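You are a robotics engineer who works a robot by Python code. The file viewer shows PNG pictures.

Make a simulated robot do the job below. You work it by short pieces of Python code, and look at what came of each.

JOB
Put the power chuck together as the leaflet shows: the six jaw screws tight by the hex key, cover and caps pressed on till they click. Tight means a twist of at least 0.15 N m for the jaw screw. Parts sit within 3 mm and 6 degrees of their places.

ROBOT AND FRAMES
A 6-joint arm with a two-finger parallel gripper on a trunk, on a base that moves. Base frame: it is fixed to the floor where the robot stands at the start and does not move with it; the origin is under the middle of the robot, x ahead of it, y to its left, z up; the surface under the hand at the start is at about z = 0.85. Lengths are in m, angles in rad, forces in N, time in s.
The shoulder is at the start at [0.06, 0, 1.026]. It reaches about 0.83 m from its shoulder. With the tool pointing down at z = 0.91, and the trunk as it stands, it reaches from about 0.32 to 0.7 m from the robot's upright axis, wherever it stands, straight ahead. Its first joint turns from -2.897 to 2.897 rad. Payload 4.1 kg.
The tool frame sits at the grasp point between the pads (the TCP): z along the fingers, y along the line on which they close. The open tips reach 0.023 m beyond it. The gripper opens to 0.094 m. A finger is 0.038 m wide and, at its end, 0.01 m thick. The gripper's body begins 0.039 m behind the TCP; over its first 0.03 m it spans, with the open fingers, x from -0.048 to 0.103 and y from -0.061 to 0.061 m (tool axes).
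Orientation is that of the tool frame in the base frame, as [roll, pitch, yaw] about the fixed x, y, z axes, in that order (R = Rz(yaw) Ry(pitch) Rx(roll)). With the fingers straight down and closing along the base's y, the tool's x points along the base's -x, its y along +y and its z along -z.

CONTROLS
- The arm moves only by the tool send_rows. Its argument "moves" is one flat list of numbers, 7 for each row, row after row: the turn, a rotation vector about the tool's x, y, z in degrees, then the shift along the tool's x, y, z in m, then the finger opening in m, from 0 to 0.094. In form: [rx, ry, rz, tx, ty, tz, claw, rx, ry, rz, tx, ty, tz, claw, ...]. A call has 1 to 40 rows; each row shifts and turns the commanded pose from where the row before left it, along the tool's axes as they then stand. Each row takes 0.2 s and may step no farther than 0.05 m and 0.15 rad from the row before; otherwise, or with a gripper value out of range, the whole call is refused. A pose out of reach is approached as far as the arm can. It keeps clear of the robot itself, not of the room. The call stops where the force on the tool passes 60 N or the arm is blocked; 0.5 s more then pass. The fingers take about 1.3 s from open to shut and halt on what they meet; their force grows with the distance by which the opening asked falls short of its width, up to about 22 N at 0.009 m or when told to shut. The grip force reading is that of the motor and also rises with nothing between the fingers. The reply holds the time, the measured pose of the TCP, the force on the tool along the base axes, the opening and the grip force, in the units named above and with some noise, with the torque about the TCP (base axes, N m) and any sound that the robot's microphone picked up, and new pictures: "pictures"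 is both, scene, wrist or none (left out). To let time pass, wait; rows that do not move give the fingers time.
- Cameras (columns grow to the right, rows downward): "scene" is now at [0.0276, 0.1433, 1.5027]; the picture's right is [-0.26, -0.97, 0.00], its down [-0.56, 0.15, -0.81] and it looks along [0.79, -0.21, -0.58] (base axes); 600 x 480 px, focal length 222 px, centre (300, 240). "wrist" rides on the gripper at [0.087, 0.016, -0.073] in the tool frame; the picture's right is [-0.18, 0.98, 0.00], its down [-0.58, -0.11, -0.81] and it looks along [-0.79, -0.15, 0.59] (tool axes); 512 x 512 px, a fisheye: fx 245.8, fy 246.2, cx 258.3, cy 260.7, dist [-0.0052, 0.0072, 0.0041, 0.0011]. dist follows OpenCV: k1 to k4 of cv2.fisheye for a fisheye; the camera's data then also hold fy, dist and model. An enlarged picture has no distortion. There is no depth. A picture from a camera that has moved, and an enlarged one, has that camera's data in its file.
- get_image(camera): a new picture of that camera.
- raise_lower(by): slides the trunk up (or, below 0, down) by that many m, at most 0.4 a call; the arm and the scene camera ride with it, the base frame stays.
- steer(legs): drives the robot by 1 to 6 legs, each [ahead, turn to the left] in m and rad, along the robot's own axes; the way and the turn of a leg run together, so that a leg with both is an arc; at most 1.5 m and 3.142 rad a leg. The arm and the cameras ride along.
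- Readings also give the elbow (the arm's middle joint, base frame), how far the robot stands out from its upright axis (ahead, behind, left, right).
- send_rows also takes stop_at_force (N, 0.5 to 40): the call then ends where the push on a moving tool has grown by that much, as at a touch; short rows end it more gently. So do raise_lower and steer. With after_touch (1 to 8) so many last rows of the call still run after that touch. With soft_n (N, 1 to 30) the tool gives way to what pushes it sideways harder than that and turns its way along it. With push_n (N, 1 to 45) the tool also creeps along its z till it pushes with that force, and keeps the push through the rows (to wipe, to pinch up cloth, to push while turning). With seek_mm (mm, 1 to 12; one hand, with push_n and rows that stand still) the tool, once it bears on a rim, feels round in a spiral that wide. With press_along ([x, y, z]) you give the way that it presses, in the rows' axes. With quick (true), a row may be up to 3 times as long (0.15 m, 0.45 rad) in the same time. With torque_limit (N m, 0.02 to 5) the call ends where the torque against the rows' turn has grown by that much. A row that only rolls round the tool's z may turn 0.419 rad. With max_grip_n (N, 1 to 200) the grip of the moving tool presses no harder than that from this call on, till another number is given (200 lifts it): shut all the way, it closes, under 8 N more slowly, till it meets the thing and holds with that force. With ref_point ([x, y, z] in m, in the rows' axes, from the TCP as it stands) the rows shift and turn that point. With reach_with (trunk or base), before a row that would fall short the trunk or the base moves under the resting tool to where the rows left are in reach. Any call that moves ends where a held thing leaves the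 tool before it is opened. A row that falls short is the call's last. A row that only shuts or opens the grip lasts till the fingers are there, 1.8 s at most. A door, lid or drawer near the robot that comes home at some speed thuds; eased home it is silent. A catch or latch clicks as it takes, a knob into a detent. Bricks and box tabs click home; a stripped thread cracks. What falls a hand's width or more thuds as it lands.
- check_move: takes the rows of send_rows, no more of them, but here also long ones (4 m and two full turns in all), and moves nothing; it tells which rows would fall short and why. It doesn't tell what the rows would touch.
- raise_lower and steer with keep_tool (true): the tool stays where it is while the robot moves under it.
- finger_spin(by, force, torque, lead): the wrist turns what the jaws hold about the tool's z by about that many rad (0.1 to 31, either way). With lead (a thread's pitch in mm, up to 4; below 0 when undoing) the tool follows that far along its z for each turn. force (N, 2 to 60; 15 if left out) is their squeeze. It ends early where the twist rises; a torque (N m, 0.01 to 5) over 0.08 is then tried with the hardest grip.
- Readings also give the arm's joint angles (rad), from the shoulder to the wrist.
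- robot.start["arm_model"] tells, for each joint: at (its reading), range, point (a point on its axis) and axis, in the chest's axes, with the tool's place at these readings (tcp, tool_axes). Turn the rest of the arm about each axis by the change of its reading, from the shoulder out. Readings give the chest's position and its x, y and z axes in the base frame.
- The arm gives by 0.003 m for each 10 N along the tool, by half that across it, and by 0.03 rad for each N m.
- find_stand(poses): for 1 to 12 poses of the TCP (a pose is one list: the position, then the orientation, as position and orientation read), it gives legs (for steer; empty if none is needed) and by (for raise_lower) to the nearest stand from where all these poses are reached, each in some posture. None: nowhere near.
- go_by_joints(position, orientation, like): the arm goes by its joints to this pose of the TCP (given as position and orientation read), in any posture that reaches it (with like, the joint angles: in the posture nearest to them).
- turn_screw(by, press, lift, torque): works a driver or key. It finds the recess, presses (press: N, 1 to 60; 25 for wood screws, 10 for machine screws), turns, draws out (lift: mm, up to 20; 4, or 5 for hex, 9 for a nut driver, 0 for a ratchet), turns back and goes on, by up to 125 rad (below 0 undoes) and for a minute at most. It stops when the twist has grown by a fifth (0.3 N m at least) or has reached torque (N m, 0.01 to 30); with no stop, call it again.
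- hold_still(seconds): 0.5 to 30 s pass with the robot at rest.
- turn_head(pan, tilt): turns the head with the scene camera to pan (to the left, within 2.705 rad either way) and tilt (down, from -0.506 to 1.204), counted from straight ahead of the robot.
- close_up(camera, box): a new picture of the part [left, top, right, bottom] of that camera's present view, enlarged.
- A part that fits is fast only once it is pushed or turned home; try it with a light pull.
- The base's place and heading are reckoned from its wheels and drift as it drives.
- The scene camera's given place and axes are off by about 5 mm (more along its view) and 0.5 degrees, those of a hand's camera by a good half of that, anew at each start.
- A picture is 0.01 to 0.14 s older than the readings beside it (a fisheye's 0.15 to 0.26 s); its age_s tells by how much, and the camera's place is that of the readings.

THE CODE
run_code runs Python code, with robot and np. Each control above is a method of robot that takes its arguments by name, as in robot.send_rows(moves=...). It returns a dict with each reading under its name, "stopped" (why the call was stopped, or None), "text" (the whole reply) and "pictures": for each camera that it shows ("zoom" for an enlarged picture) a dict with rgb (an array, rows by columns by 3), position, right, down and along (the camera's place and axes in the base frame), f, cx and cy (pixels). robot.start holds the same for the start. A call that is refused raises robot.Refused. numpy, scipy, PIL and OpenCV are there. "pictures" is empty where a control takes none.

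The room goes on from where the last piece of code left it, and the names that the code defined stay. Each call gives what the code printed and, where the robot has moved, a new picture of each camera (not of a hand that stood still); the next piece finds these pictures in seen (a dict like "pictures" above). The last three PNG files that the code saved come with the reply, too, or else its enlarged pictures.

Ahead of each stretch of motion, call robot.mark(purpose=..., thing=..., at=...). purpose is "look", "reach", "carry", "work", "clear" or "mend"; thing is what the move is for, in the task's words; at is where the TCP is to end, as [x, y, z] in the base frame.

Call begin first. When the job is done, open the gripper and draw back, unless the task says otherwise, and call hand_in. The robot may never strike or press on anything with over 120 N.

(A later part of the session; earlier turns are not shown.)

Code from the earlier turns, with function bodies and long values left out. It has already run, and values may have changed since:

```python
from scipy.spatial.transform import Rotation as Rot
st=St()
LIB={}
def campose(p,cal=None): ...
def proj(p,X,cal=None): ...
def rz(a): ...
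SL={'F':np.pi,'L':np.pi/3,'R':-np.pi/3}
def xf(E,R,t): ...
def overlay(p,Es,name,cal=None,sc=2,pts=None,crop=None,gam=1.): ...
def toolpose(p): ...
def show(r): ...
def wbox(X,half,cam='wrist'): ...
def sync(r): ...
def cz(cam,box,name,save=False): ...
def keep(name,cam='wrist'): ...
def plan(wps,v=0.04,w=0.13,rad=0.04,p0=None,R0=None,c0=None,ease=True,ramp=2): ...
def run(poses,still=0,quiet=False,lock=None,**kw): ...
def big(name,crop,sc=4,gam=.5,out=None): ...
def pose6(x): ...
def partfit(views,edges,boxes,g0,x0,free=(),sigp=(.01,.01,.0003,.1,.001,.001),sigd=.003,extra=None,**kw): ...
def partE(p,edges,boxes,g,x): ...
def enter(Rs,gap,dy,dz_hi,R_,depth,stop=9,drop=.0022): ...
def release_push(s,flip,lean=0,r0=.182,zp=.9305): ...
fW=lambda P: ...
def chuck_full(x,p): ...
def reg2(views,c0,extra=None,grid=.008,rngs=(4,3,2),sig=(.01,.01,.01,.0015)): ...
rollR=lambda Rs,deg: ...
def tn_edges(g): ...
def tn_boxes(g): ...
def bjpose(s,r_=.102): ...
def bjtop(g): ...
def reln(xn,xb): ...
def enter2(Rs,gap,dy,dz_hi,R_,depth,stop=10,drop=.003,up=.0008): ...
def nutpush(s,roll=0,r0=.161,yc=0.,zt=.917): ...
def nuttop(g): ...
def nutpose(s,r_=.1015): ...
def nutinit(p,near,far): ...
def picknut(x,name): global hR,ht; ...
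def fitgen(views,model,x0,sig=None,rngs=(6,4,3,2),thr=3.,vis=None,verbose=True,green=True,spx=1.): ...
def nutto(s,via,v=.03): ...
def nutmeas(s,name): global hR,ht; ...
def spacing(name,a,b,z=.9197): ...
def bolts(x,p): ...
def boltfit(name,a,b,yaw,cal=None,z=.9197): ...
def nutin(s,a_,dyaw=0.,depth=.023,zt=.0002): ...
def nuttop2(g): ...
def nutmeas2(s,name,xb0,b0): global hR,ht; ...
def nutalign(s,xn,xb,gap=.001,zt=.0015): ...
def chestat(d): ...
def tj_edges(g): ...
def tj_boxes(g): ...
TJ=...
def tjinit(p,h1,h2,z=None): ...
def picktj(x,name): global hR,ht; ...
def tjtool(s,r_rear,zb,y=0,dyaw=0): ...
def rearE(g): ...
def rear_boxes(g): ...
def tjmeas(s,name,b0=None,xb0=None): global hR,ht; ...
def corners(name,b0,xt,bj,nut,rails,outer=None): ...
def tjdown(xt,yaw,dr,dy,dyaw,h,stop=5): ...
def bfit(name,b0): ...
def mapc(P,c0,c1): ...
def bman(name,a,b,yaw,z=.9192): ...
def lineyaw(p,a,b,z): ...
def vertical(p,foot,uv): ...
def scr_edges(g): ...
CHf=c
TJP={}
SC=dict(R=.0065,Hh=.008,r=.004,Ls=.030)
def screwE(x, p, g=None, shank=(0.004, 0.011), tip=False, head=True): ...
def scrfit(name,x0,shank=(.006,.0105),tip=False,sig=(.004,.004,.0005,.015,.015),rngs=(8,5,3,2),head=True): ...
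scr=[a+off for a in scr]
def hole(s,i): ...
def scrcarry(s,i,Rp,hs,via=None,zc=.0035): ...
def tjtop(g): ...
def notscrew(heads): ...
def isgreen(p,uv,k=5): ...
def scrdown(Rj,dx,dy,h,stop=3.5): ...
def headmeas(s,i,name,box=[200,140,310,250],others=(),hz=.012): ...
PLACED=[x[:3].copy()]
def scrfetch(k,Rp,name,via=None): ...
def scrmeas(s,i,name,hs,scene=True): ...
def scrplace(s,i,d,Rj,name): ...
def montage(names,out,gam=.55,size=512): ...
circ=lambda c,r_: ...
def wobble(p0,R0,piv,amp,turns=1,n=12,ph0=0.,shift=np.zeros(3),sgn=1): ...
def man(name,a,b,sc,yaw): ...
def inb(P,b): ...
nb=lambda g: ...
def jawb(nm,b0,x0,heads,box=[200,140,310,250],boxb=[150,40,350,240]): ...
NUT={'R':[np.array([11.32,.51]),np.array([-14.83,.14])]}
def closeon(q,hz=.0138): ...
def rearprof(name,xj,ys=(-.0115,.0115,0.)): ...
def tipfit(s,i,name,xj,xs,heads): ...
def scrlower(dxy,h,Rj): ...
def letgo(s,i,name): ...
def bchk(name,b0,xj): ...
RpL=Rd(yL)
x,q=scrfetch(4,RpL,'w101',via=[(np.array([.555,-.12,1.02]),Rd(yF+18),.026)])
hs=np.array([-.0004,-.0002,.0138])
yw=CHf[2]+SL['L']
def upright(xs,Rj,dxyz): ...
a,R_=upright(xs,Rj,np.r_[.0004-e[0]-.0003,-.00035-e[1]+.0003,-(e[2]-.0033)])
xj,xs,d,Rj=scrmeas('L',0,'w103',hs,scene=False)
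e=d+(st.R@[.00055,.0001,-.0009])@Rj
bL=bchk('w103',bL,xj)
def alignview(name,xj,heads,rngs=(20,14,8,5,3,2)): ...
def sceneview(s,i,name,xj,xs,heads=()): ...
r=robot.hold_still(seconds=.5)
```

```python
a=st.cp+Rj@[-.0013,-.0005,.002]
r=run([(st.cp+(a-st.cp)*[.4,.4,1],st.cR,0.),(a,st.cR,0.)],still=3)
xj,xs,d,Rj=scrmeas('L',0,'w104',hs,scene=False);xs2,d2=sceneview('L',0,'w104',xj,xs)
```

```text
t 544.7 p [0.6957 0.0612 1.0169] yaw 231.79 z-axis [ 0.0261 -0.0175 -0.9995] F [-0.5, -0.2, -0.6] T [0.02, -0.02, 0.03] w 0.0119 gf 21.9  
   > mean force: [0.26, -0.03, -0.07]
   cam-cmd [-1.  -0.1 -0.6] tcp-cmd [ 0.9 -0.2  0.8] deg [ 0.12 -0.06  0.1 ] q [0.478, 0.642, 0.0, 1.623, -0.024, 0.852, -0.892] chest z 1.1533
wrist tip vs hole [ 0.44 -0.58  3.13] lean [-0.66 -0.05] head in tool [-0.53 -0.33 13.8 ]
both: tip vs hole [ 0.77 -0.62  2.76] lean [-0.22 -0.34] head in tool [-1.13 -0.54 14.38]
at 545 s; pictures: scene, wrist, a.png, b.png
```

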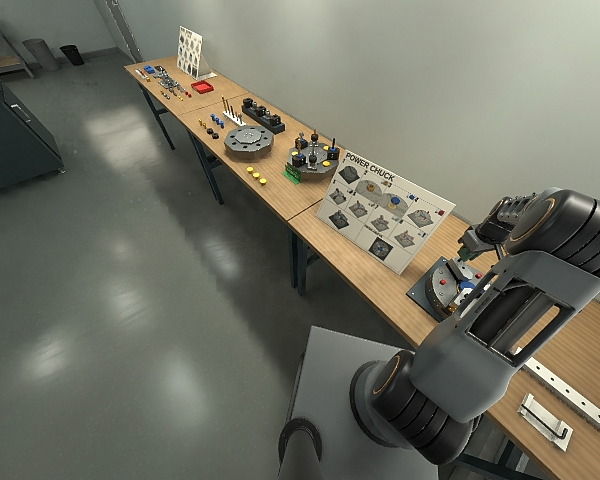

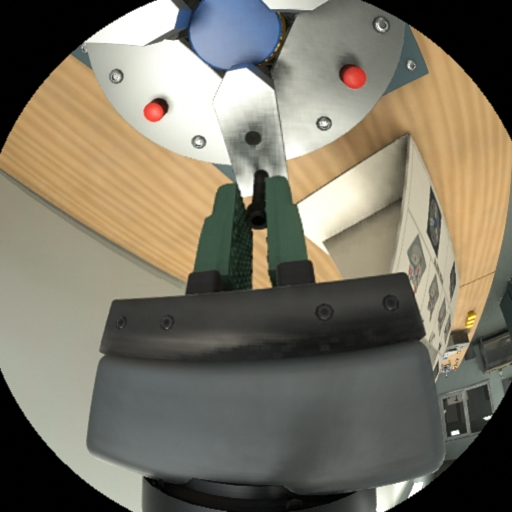

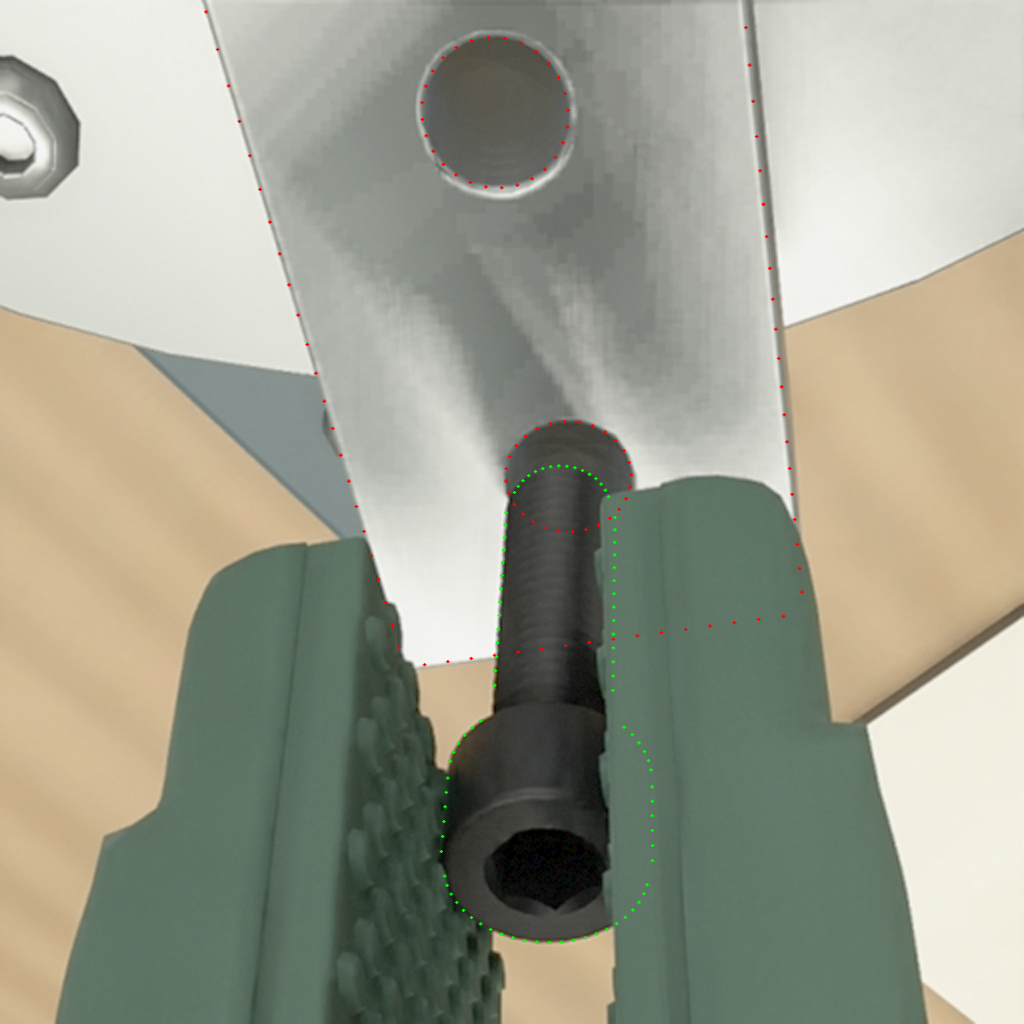

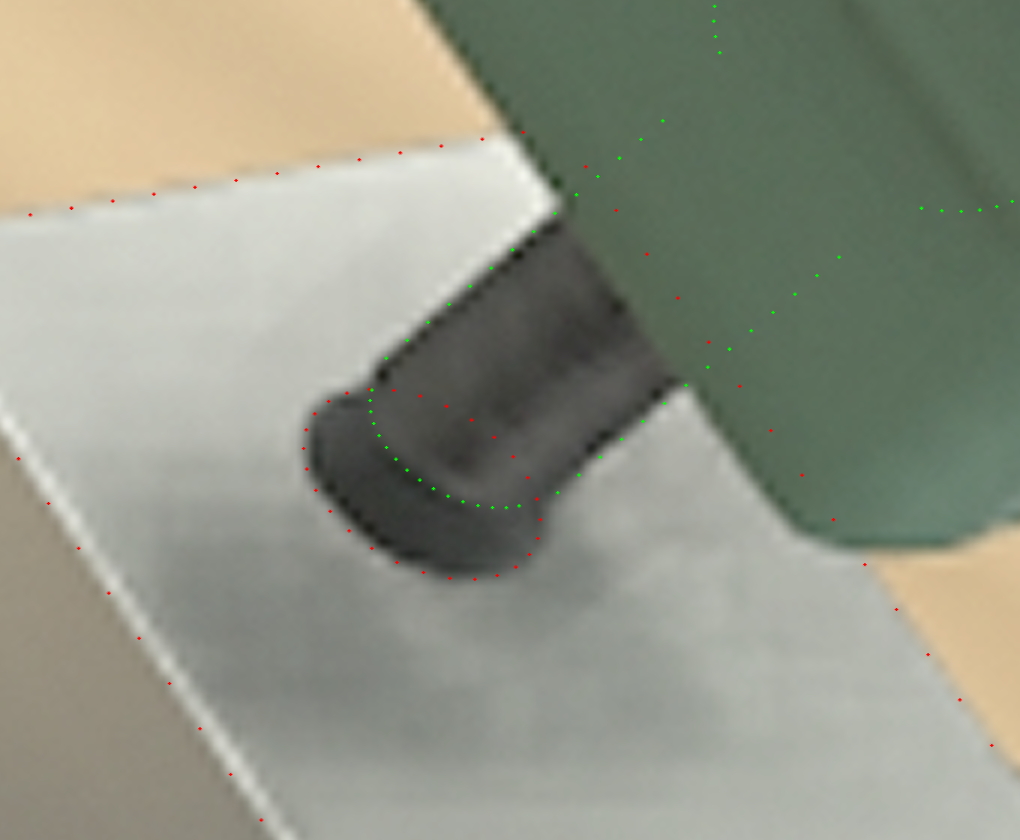

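```python
dep=scrlower([-.0006,.00025],.0028,Rj)
cz('wrist',[200,140,310,250],'w105');big('w105',[100,150,412,512],sc=3,gam=.4,out='a')
if dep>.0228: xjL,x=letgo('L',0,'w106')
```

```text
t 547.7 p [0.6951 0.0608 0.9925] yaw 231.75 z-axis [ 0.0283 -0.0179 -0.9994] F [0.5, -0.5, 0.6] T [-0.01, 0.0, 0.01] w 0.0119 gf 22.2 STOP: stopped in row 13: the force on the tool changed by as much as was asked; the commanded pose now lies on the row's line, as far along as the tool got
   cam-cmd [ 1.1 -0.8  5. ] tcp-cmd [ 1.3 -0.5  5.9] deg [ 0.09 -0.19  0.07] q [0.482, 0.686, 0.0, 1.628, -0.024, 0.801, -0.894] chest z 1.1533
depth 21.5
at 548 s; pictures: scene, wrist, a.png
```

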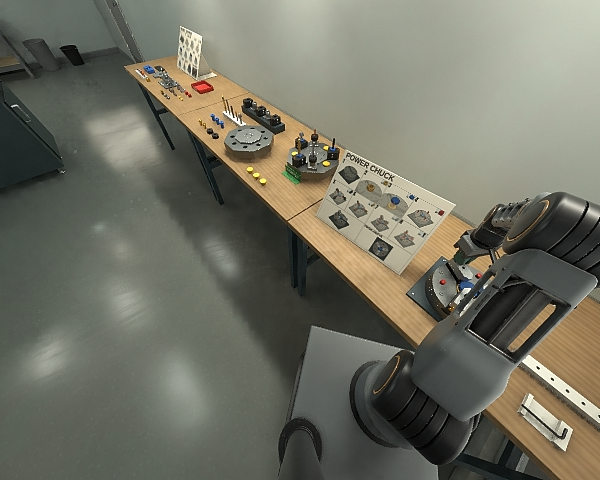

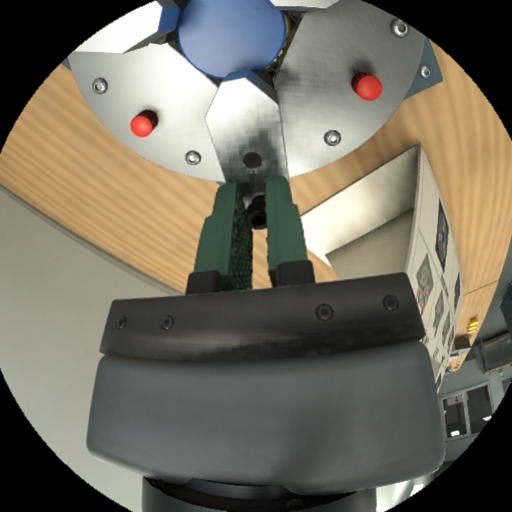

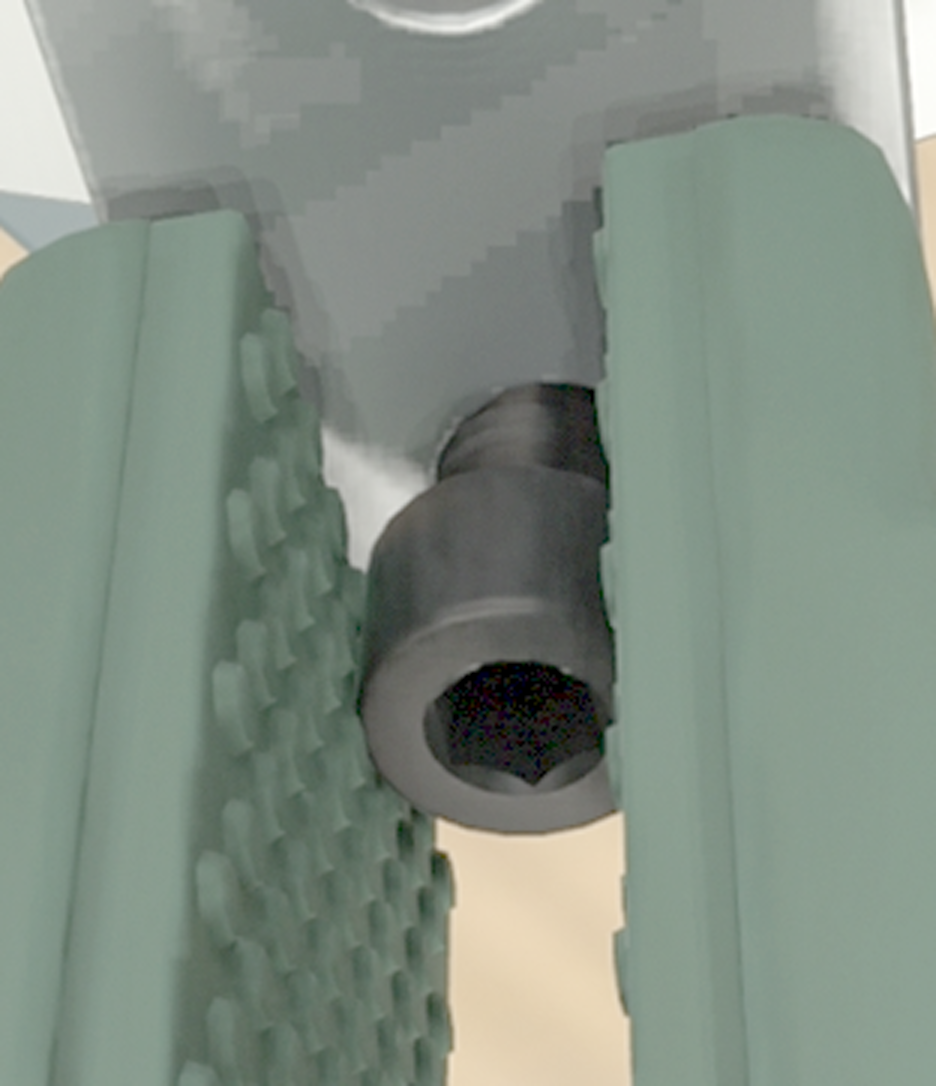

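```python
r=robot.hold_still(seconds=.5);print(r['mean force'])
def inhole(s,i,name,hsR,xs_in,b0):
    cz('wrist',[200,130,310,240],name);cz('wrist',[150,40,350,240],name+'b');p=LIB[name];a_,Ra=toolpose(p);h=a_+Ra@hsR
    heads=[h]+[Q for Q in PLACED if np.linalg.norm((Q-h)[:2])<.04]
    xj,_=partfit([name,name+'b'],tjtop,tj_boxes,TJ,xs_in,rngs=(10,6,4,2),sigp=(.004,.004,.002,.03,.001,.001),thr=1.5,extra=notscrew(heads),verbose=False)
    b=bchk(name,b0,xj);return xj,a_,Ra,b
a0,R0_=toolpose(LIB['w104']);hT=(xs2[:3]-a0)@R0_;axT=np.r_[xs2[3:5],1]@R0_
xj3,a_,Ra,bL=inhole('L',0,'w105',hT,xj,bL);R3,t3=pose6(xj3);H0=t3+R3@[TJ['x1'],0,TJ['H']]
h=a_+Ra@hT;ax=Ra@axT
print('head',np.round((h-H0)@R3*1e3,2),'tip',np.round((h-ax*.0367-H0)@R3*1e3,2))
p=LIB['w105'];overlay(p,[partE(p,tjtop,tj_boxes,TJ,xj3),screwE(np.r_[h,ax[:2]/ax[2]],p,SC,(.002,.008))],'a',sc=2,gam=.5)
```

```text
[-0.24, -0.34, 0.48]
fit [0.6885 0.0536 0.9178 0.9012 0.0473 0.0059] [80] med px 0.24
jaw in bolt frame [array([10.95, -0.27, 45.  ]), array([-15.1 ,  -0.23,  45.  ])]
head [ 0.07 -1.44 15.36] tip [  0.24  -1.28 -21.34]
at 548 s; pictures: scene, wrist, a.png
```

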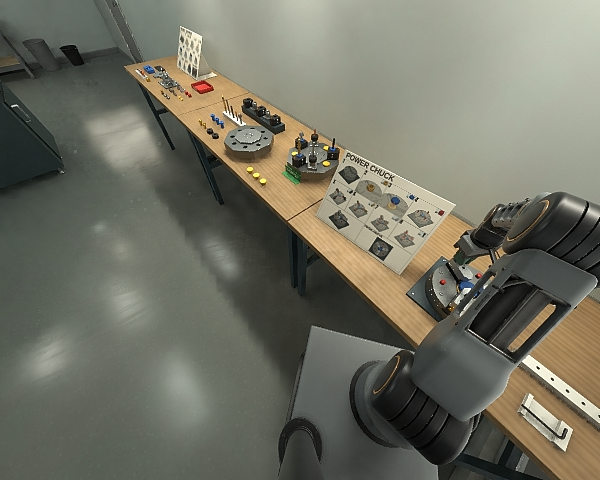

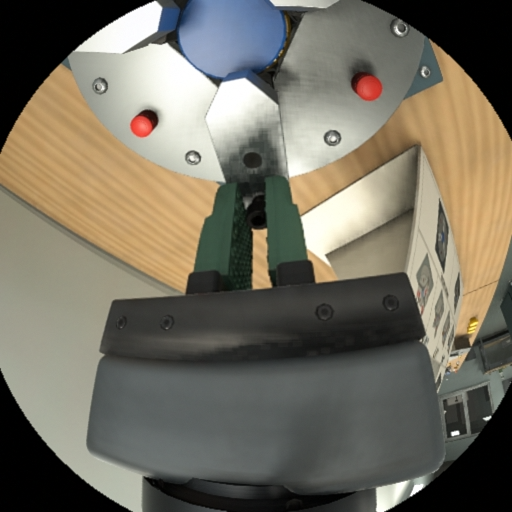

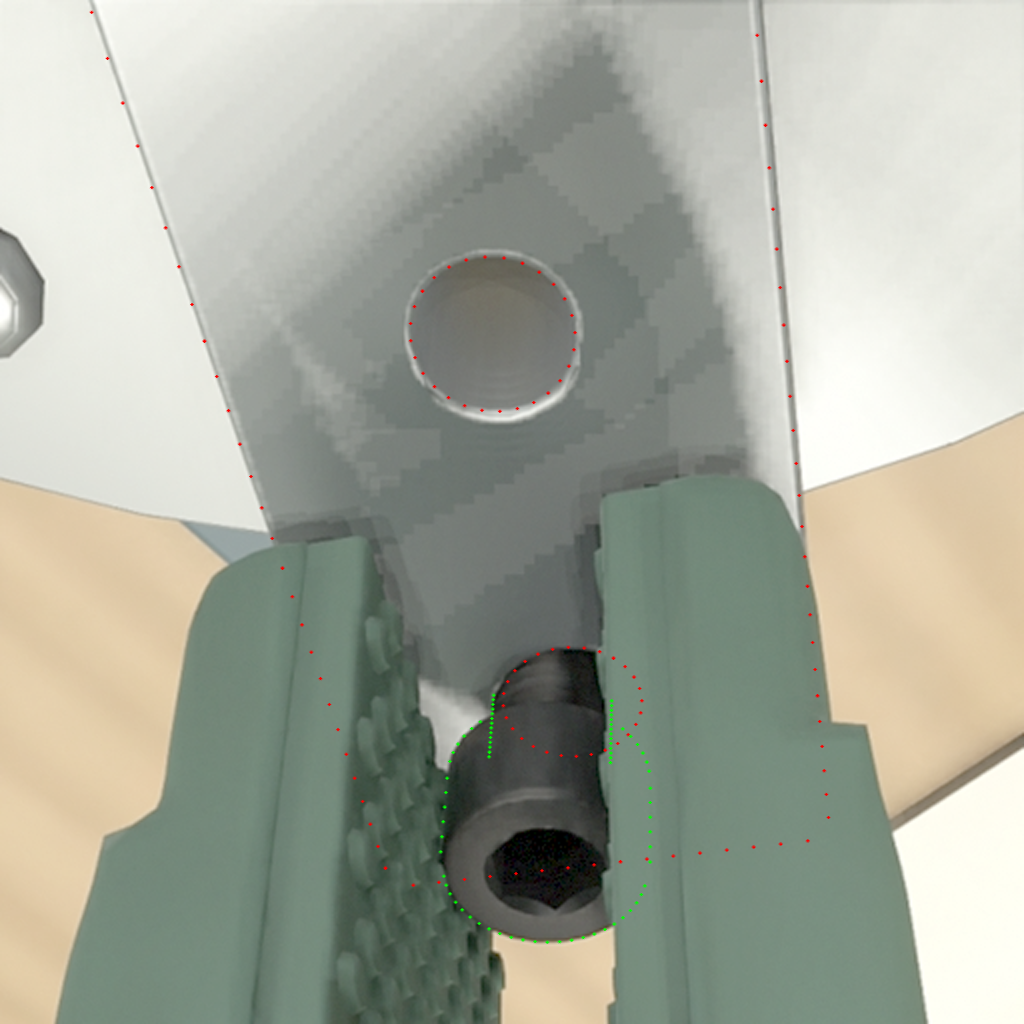

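```python
def slidein(dxy,Rj,n=4,push=3.):
    r=robot.hold_still(seconds=.5);sync(r);p0=st.cp.copy();z0=st.m[2]
    ps=[(p0+Rj@np.r_[dxy,0]*(k+1)/n,st.cR,0.) for k in range(n)]
    r=run(ps,still=4,push_n=push,press_along=list(st.cR.T@[0,0,-1.]));print('sank',round((z0-st.m[2])*1e3,1));return z0-st.m[2]
robot.mark(purpose='work',thing='jaw screw',at=list(st.cp+[0,0,-.003]))
sk=slidein([.0001,.001],R3)
cz('wrist',[200,140,310,250],'w106');big('w106',[100,150,412,512],sc=3,gam=.4,out='a')
```

```text
t 550.5 p [0.6954 0.0614 0.9913] yaw 231.77 z-axis [ 0.0308 -0.0176 -0.9994] F [1.3, 2.5, 4.3] T [0.03, -0.01, 0.0] w 0.0119 gf 21.7  
   > mean force: [1.04, 2.25, 2.56]
   cam-cmd [-0.9 -0.1 -0.4] tcp-cmd [ 0.3  1.1 -2.1] deg [ 0.02 -0.15  0.01] q [0.48, 0.691, 0.0, 1.632, -0.023, 0.791, -0.894] chest z 1.1534
sank 1.3
at 551 s; pictures: scene, wrist, a.png
```

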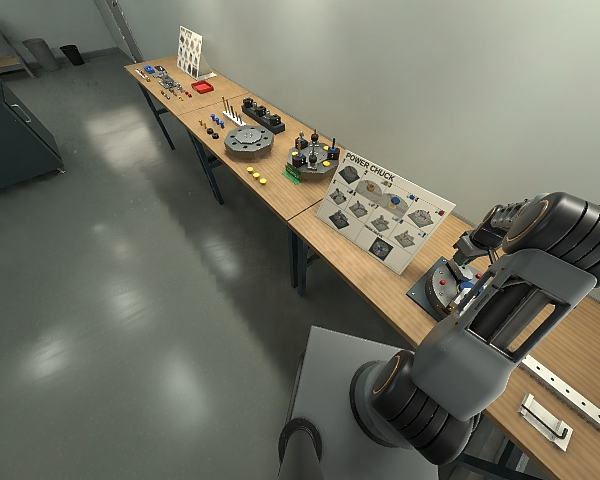

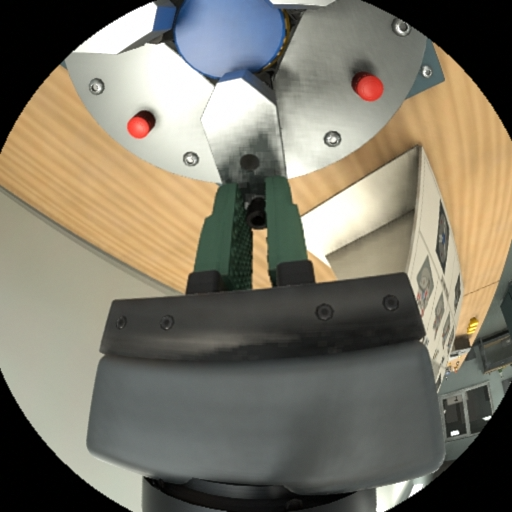

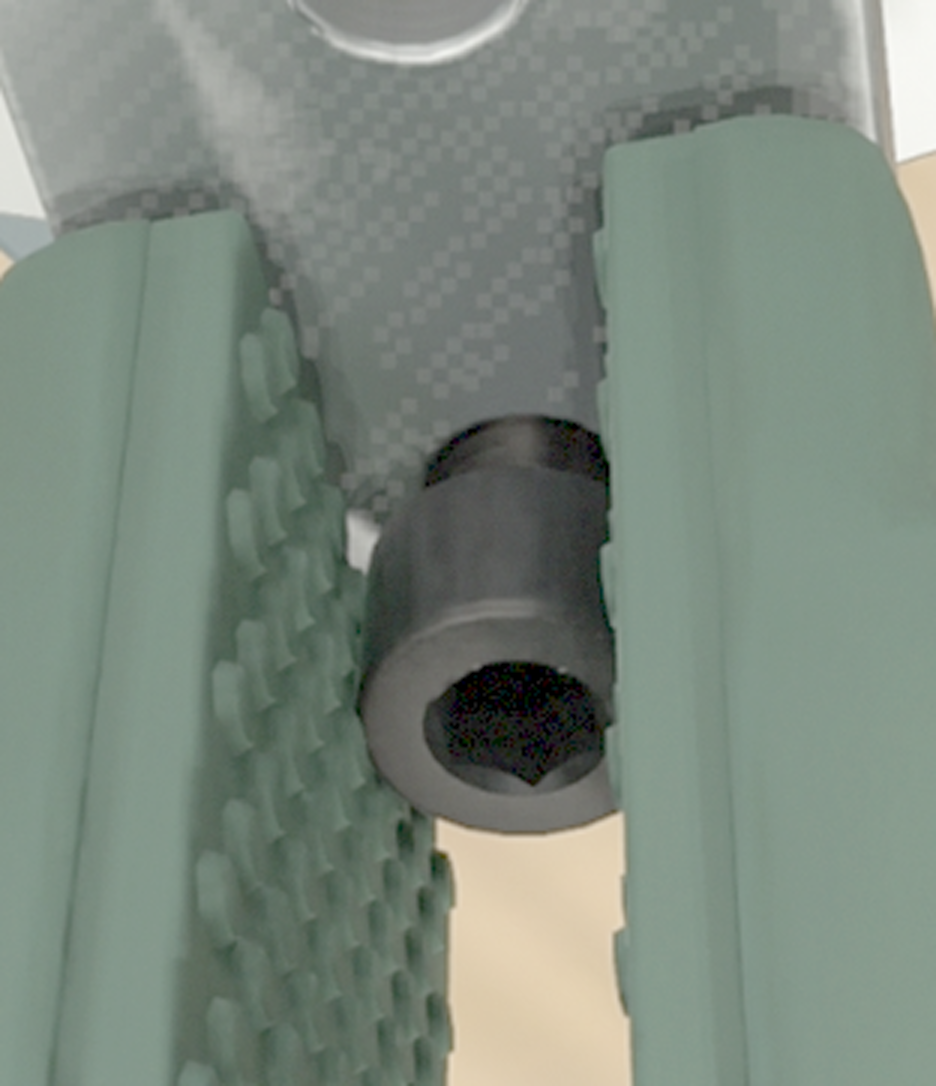

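```python
xjL,x=letgo('L',0,'w107');bL=bchk('w107',bL,xjL)
```

```text
jaw [0.7054 0.073  0.9366 0.8971] head vs hole [ 0.17  0.01 13.24]
fit [0.689  0.0533 0.9195 0.9009 0.0473 0.0059] [80] med px 0.24
jaw in bolt frame [array([10.84, -0.65, 45.03]), array([-15.21,  -0.56,  45.04])]
at 552 s; pictures: scene, wrist, w107.png
```

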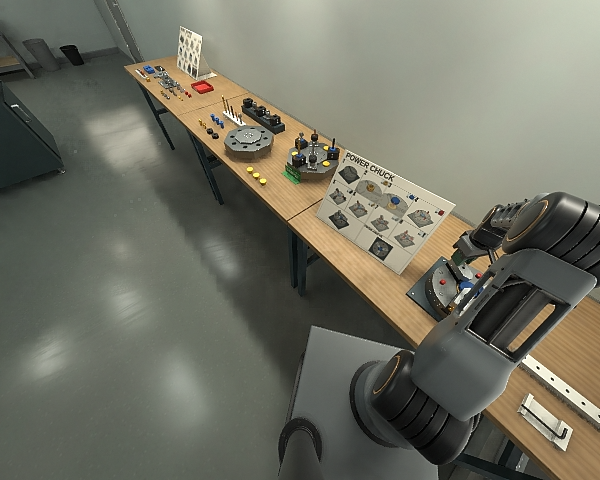

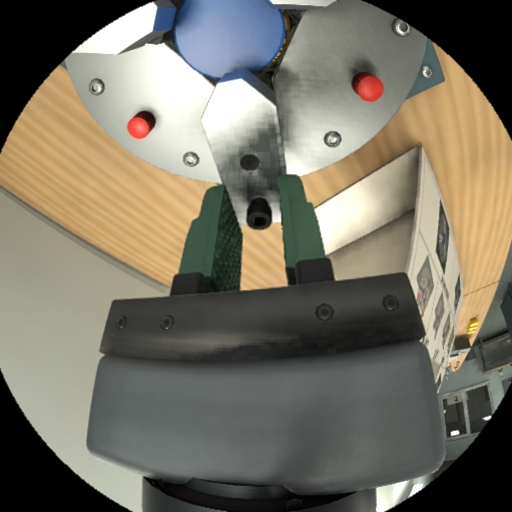

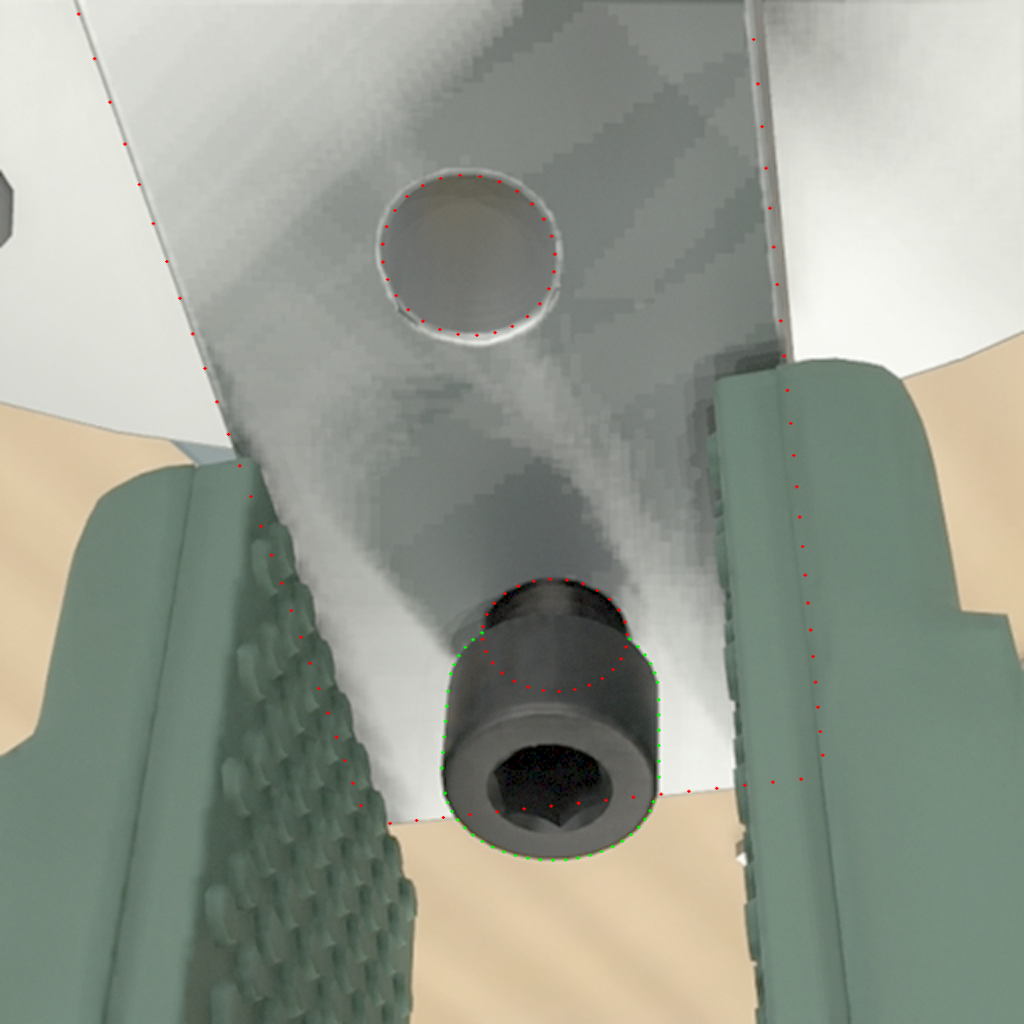

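```python
scr=np.array(scr);scr[5]+=[.0016,0.0002,.001]
x,q=scrfetch(5,RpL,'w108',via=[(np.array([.63,-.06,1.026]),RpL,.026),(np.array([.595,-.16,1.02]),RpL,.026)]);show(st.r)
cz('wrist',[350,90,512,260],'w108key');keep('W108')
```

```text
over the chuck by 0.0191 21
fit [ 0.5537 -0.3978  0.8927  0.0097 -0.0002] [75] med px 0.22
in tool [-0.0028 -0.0002  0.0124]
t 556.8 p [ 0.5518 -0.3998  0.9051] yaw 231.56 z-axis [ 0.0024 -0.0015 -1.    ] F [0.1, -0.3, -0.6] T [0.01, 0.01, 0.0] w 0.0248 gf 0.1  
   > mean force: [-0.04, -0.27, -0.39]
at 557 s; pictures: scene, wrist, a.png
```

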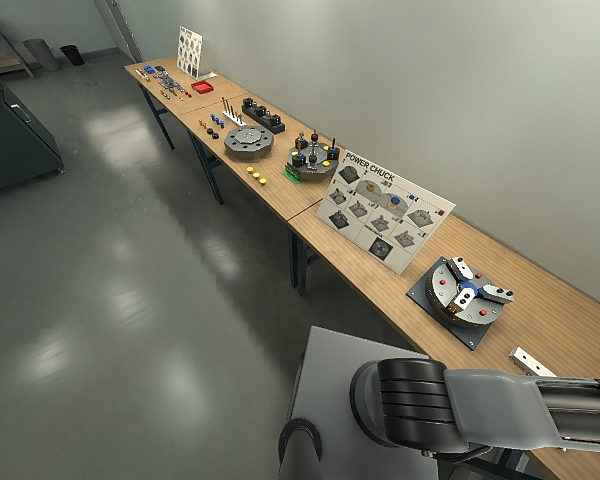

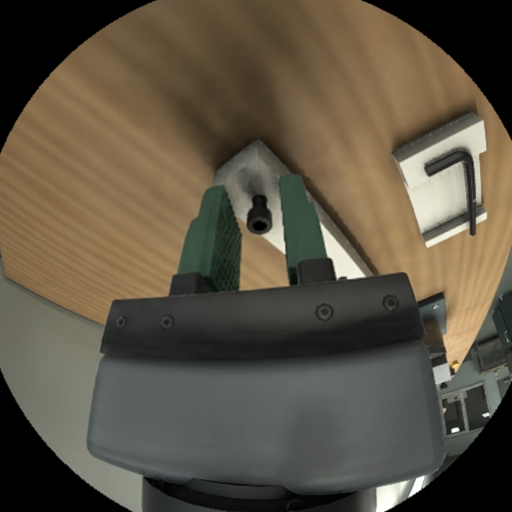

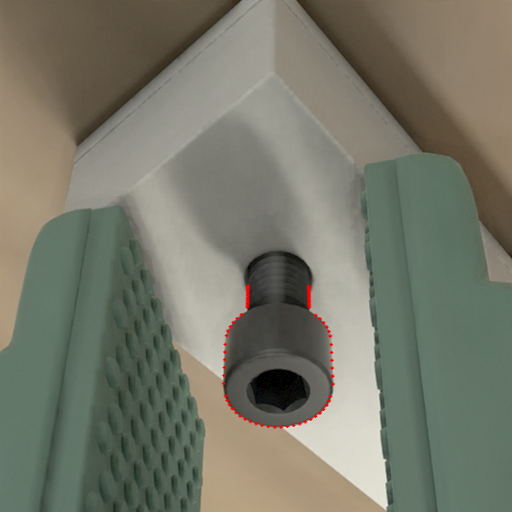

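```python
cz('scene',wbox(np.r_[CHf[:2],.96],50,'scene'),'s28')
TJP['L']=np.r_[.7055,.0731,.9353,.901,0,0]
hs=closeon(np.array([-.002,-.0002,.0129]));hs=np.array([-.0006,-.0003,.014])
r=scrcarry('L',1,RpL,hs,via=[(np.array([.605,-.13,1.027]),RpL),(np.array([.648,-.005,1.027]),RpL)],zc=.003)
xj,xs,d,Rj=scrmeas('L',1,'w109',hs,scene=False);xs2,d2=sceneview('L',1,'w109',xj,xs,[PLACED[-1]]);bL=bchk('w109',bL,xj)
```

```text
tip clearance 0.003 27
t 563.8 p [0.6792 0.0411 1.0177] yaw 231.54 z-axis [ 0.0021 -0.0024 -1.    ] F [-0.2, -0.3, -0.4] T [0.0, 0.02, -0.02] w 0.0118 gf 21.9  
   > mean force: [-0.01, 0.26, -0.25]
   cam-cmd [-0.9  0.8 -1.4] tcp-cmd [-0.2  0.1 -0.6] deg [-0.14 -0.12 -0.09] q [0.527, 0.609, 0.0, 1.677, 0.0, 0.853, -0.951] chest z 1.1533
wrist tip vs hole [-0.47  1.59  3.32] lean [ 0.08 -0.8 ] head in tool [-0.31 -0.28 14.1 ]
both: tip vs hole [-0.32  1.55  3.26] lean [ 0.27 -0.87] head in tool [-0.59 -0.37 14.36]
fit [0.6898 0.0533 0.9182 0.9012 0.0473 0.0059] [80] med px 0.22
jaw in bolt frame [array([10.7 , -0.87, 45.12]), array([-15.35,  -0.69,  45.12])]
at 564 s; pictures: scene, wrist, a.png, b.png
```

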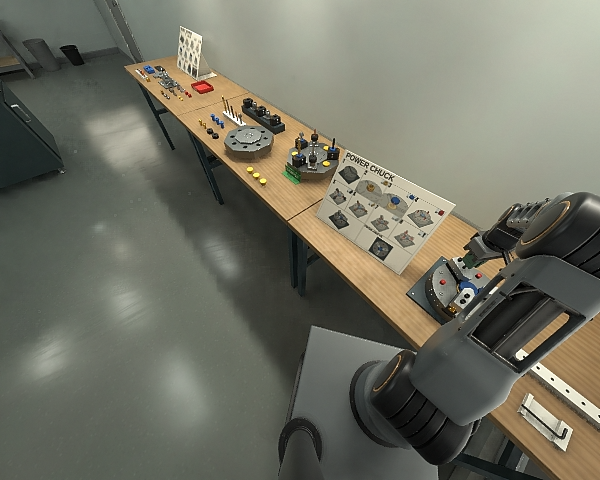

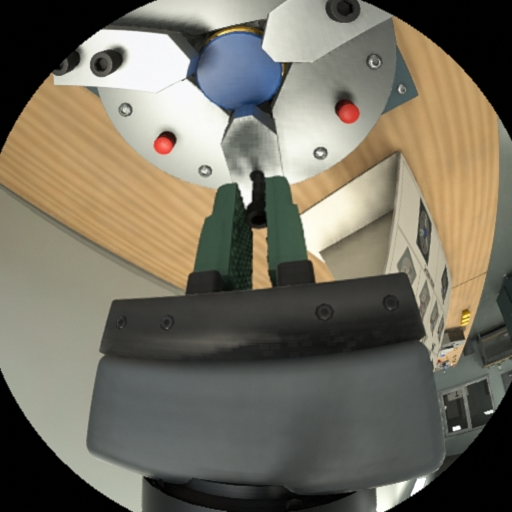

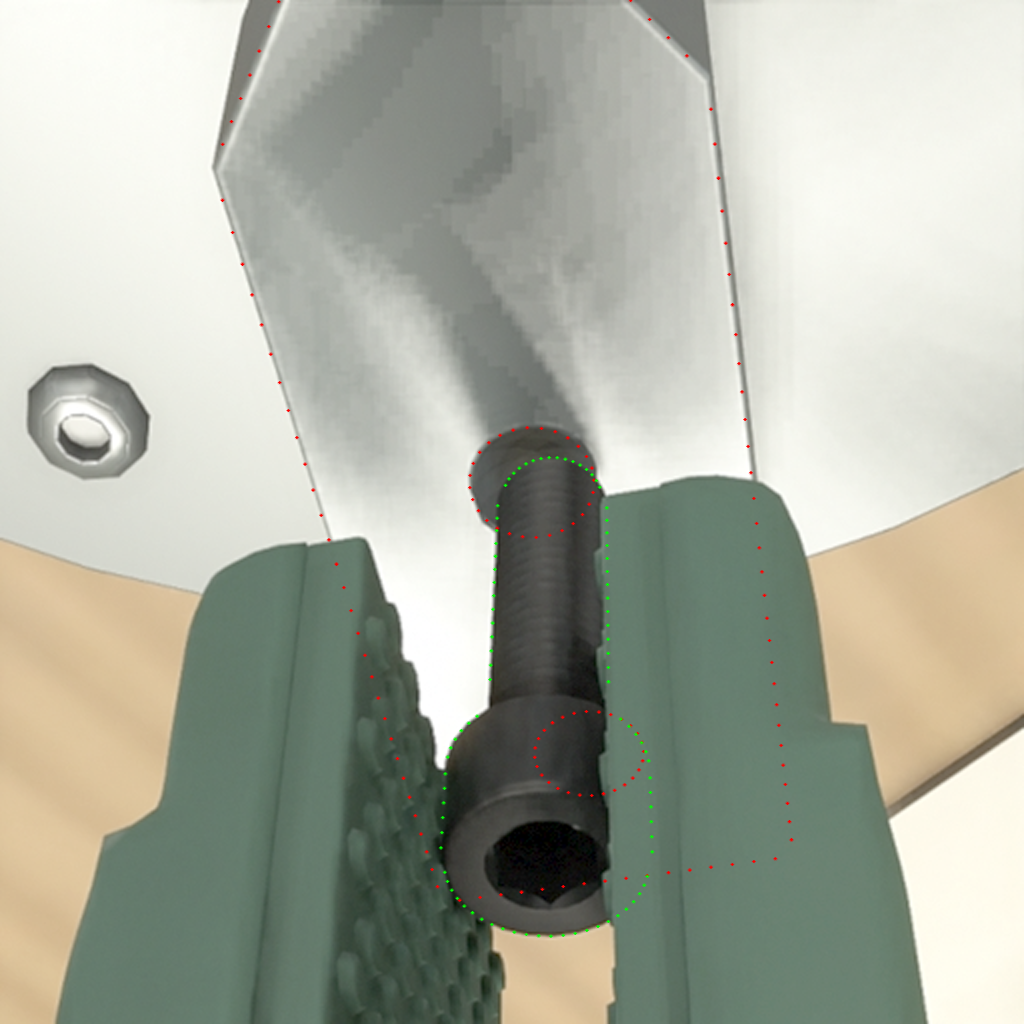

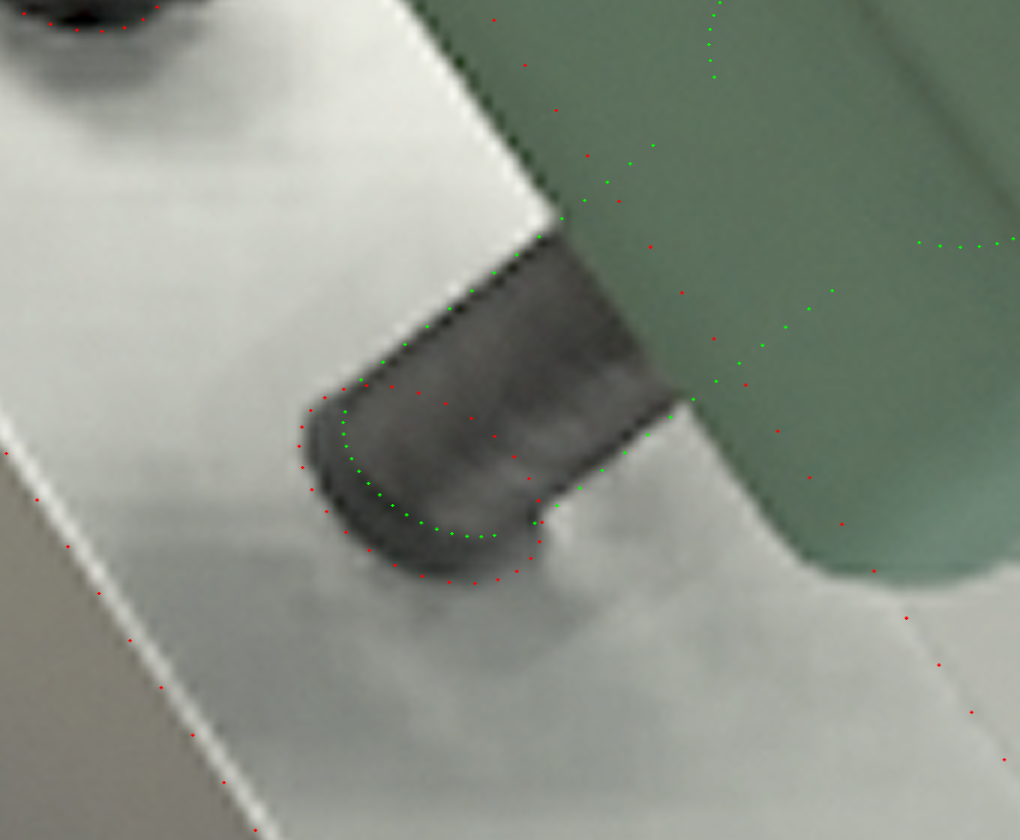

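```python
a0,R0_=toolpose(LIB['w109']);hT=(xs2[:3]-a0)@R0_;axT=np.r_[xs2[3:5],1]@R0_
a=st.cp+Rj@[.0005,-.0009,0];h=.0033
ps=[(a+[0,0,-.0004],st.cR,0.)]+plan([(a+[0,0,-h-.002],)],p0=a+[0,0,-.0004],v=.0014,ramp=0)
ps+=plan([(a+[0,0,-h-.017],)],p0=ps[-1][0],v=.004,ramp=0)
robot.mark(purpose='carry',thing='jaw screw',at=list(a-[0,0,.028]))
r=run(ps,still=3,stop_at_force=3.5)
def tipnow(s,i,name,xj,b0):
    xj3,a_,Ra,b=inhole(s,i,name,hT,xj,b0);R3,t3=pose6(xj3);H0=t3+R3@[TJ['x1' if i==0 else 'x2'],0,TJ['H']];h=a_+Ra@hT;ax=Ra@axT;tp=(h-ax*.0367-H0)@R3
    print('head',np.round((h-H0)@R3*1e3,2),'tip',np.round(tp*1e3,2))
    p=LIB[name];overlay(p,[partE(p,tjtop,tj_boxes,TJ,xj3),screwE(np.r_[h,ax[:2]/ax[2]],p,SC,(.002,.008))],'a',sc=2,gam=.5);return tp,R3
tp,R3=tipnow('L',1,'w110',xj,bL)
```

```text
t 566.4 p [0.6803 0.0409 0.9974] yaw 231.49 z-axis [ 0.0024 -0.002  -1.    ] F [-0.2, 0.9, 0.3] T [-0.03, 0.01, -0.03] w 0.0118 gf 21.9  
   > mean force: [-0.21, 0.05, -0.04]
   cam-cmd [ 0.5 -0.   1. ] tcp-cmd [ 1.1 -0.2  0.9] deg [-0.07 -0.1  -0.12] q [0.527, 0.653, 0.0, 1.674, -0.002, 0.815, -0.951] chest z 1.1533
fit [0.6887 0.0534 0.9178 0.9003 0.0473 0.0059] [80] med px 0.24
jaw in bolt frame [array([11.16, -0.66, 44.5 ]), array([-14.89,  -0.66,  44.51])]
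head [ 0.45 -0.86 20.67] tip [  0.31  -0.29 -16.03]
at 566 s; pictures: scene, wrist, a.png
```

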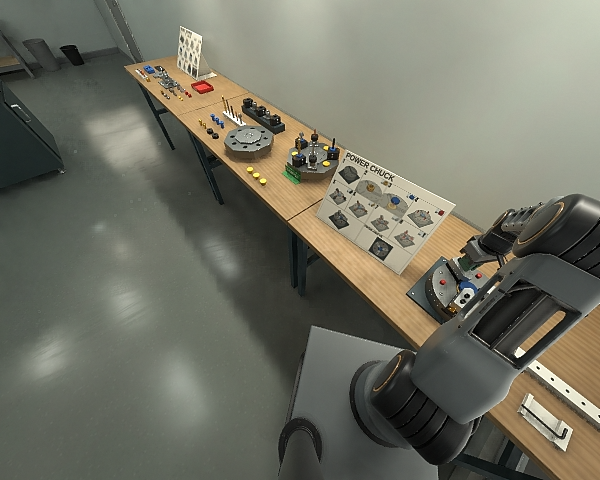

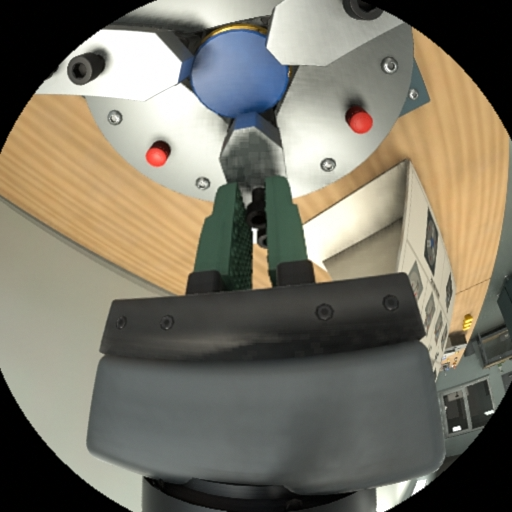

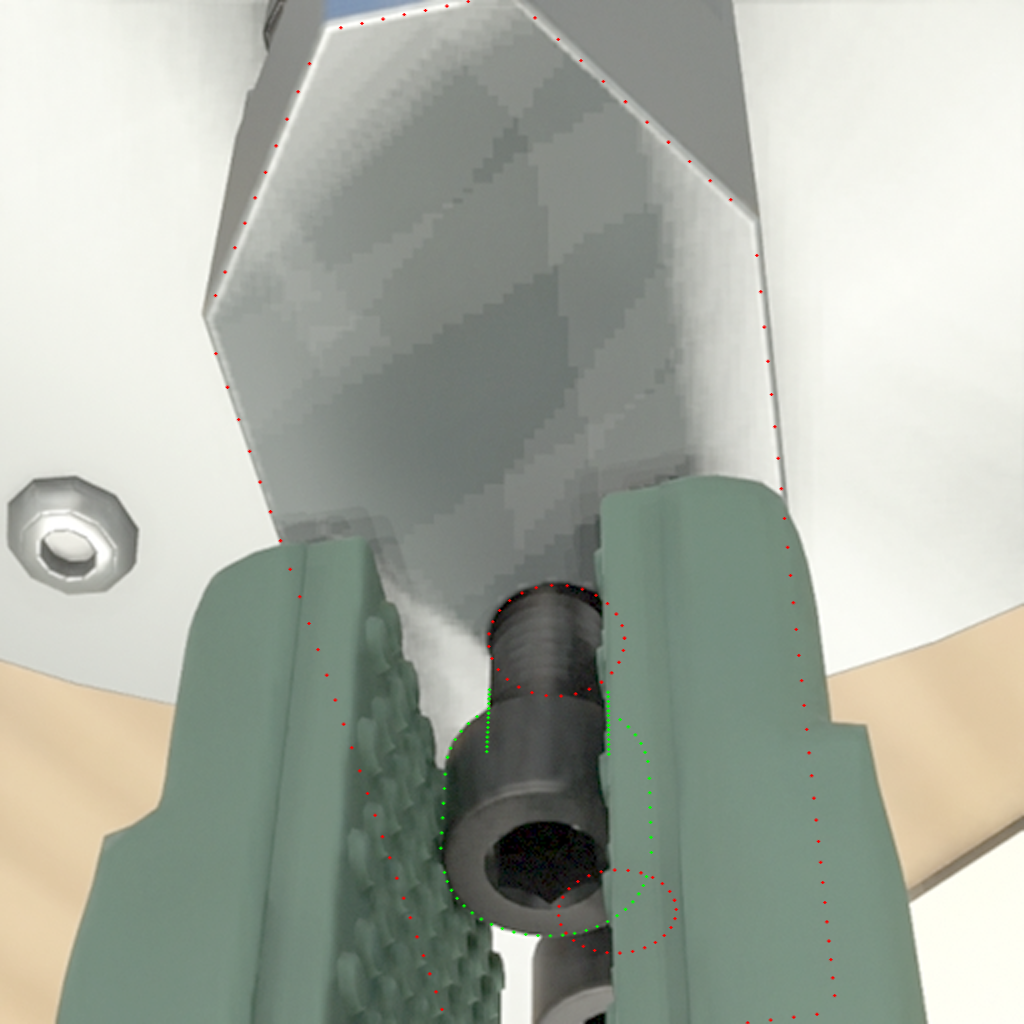

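```python
c0=st.cp.copy();m0=st.m.copy();a=c0+R3@[0,.0002,0]
r=run(plan([(a+[0,0,-.002],),(a+[0,0,-.0115],)],v=.0015,ramp=0,rad=.001),stop_at_force=3.5)
dep=-tp[2]+(m0[2]-st.m[2]);print('depth',dep)
cz('wrist',[200,140,310,250],'w111');big('w111',[100,150,412,512],sc=3,gam=.4,out='a')
if dep>.0230: xjL,x=letgo('L',1,'w112')
```

```text
t 568.4 p [0.6801 0.041  0.9903] yaw 231.52 z-axis [ 0.0024 -0.0012 -1.    ] F [-0.8, 0.0, 0.7] T [0.03, 0.04, -0.01] w 0.0118 gf 22.1 STOP: stopped in row 8: the force on the tool changed by as much as was asked; the commanded pose now lies on the row's line, as far along as the tool got
   cam-cmd [ 0.8 -0.5  5.3] tcp-cmd [ 1.1 -0.   3.6] deg [-0.03 -0.1  -0.08] q [0.527, 0.667, 0.0, 1.676, 0.0, 0.799, -0.951] chest z 1.1533
depth 0.02400358595510663
jaw [0.7045 0.0739 0.9356 0.895 ] head vs hole [ 0.09  0.37 12.96]
at 569 s; pictures: scene, wrist, a.png, w112.png
```

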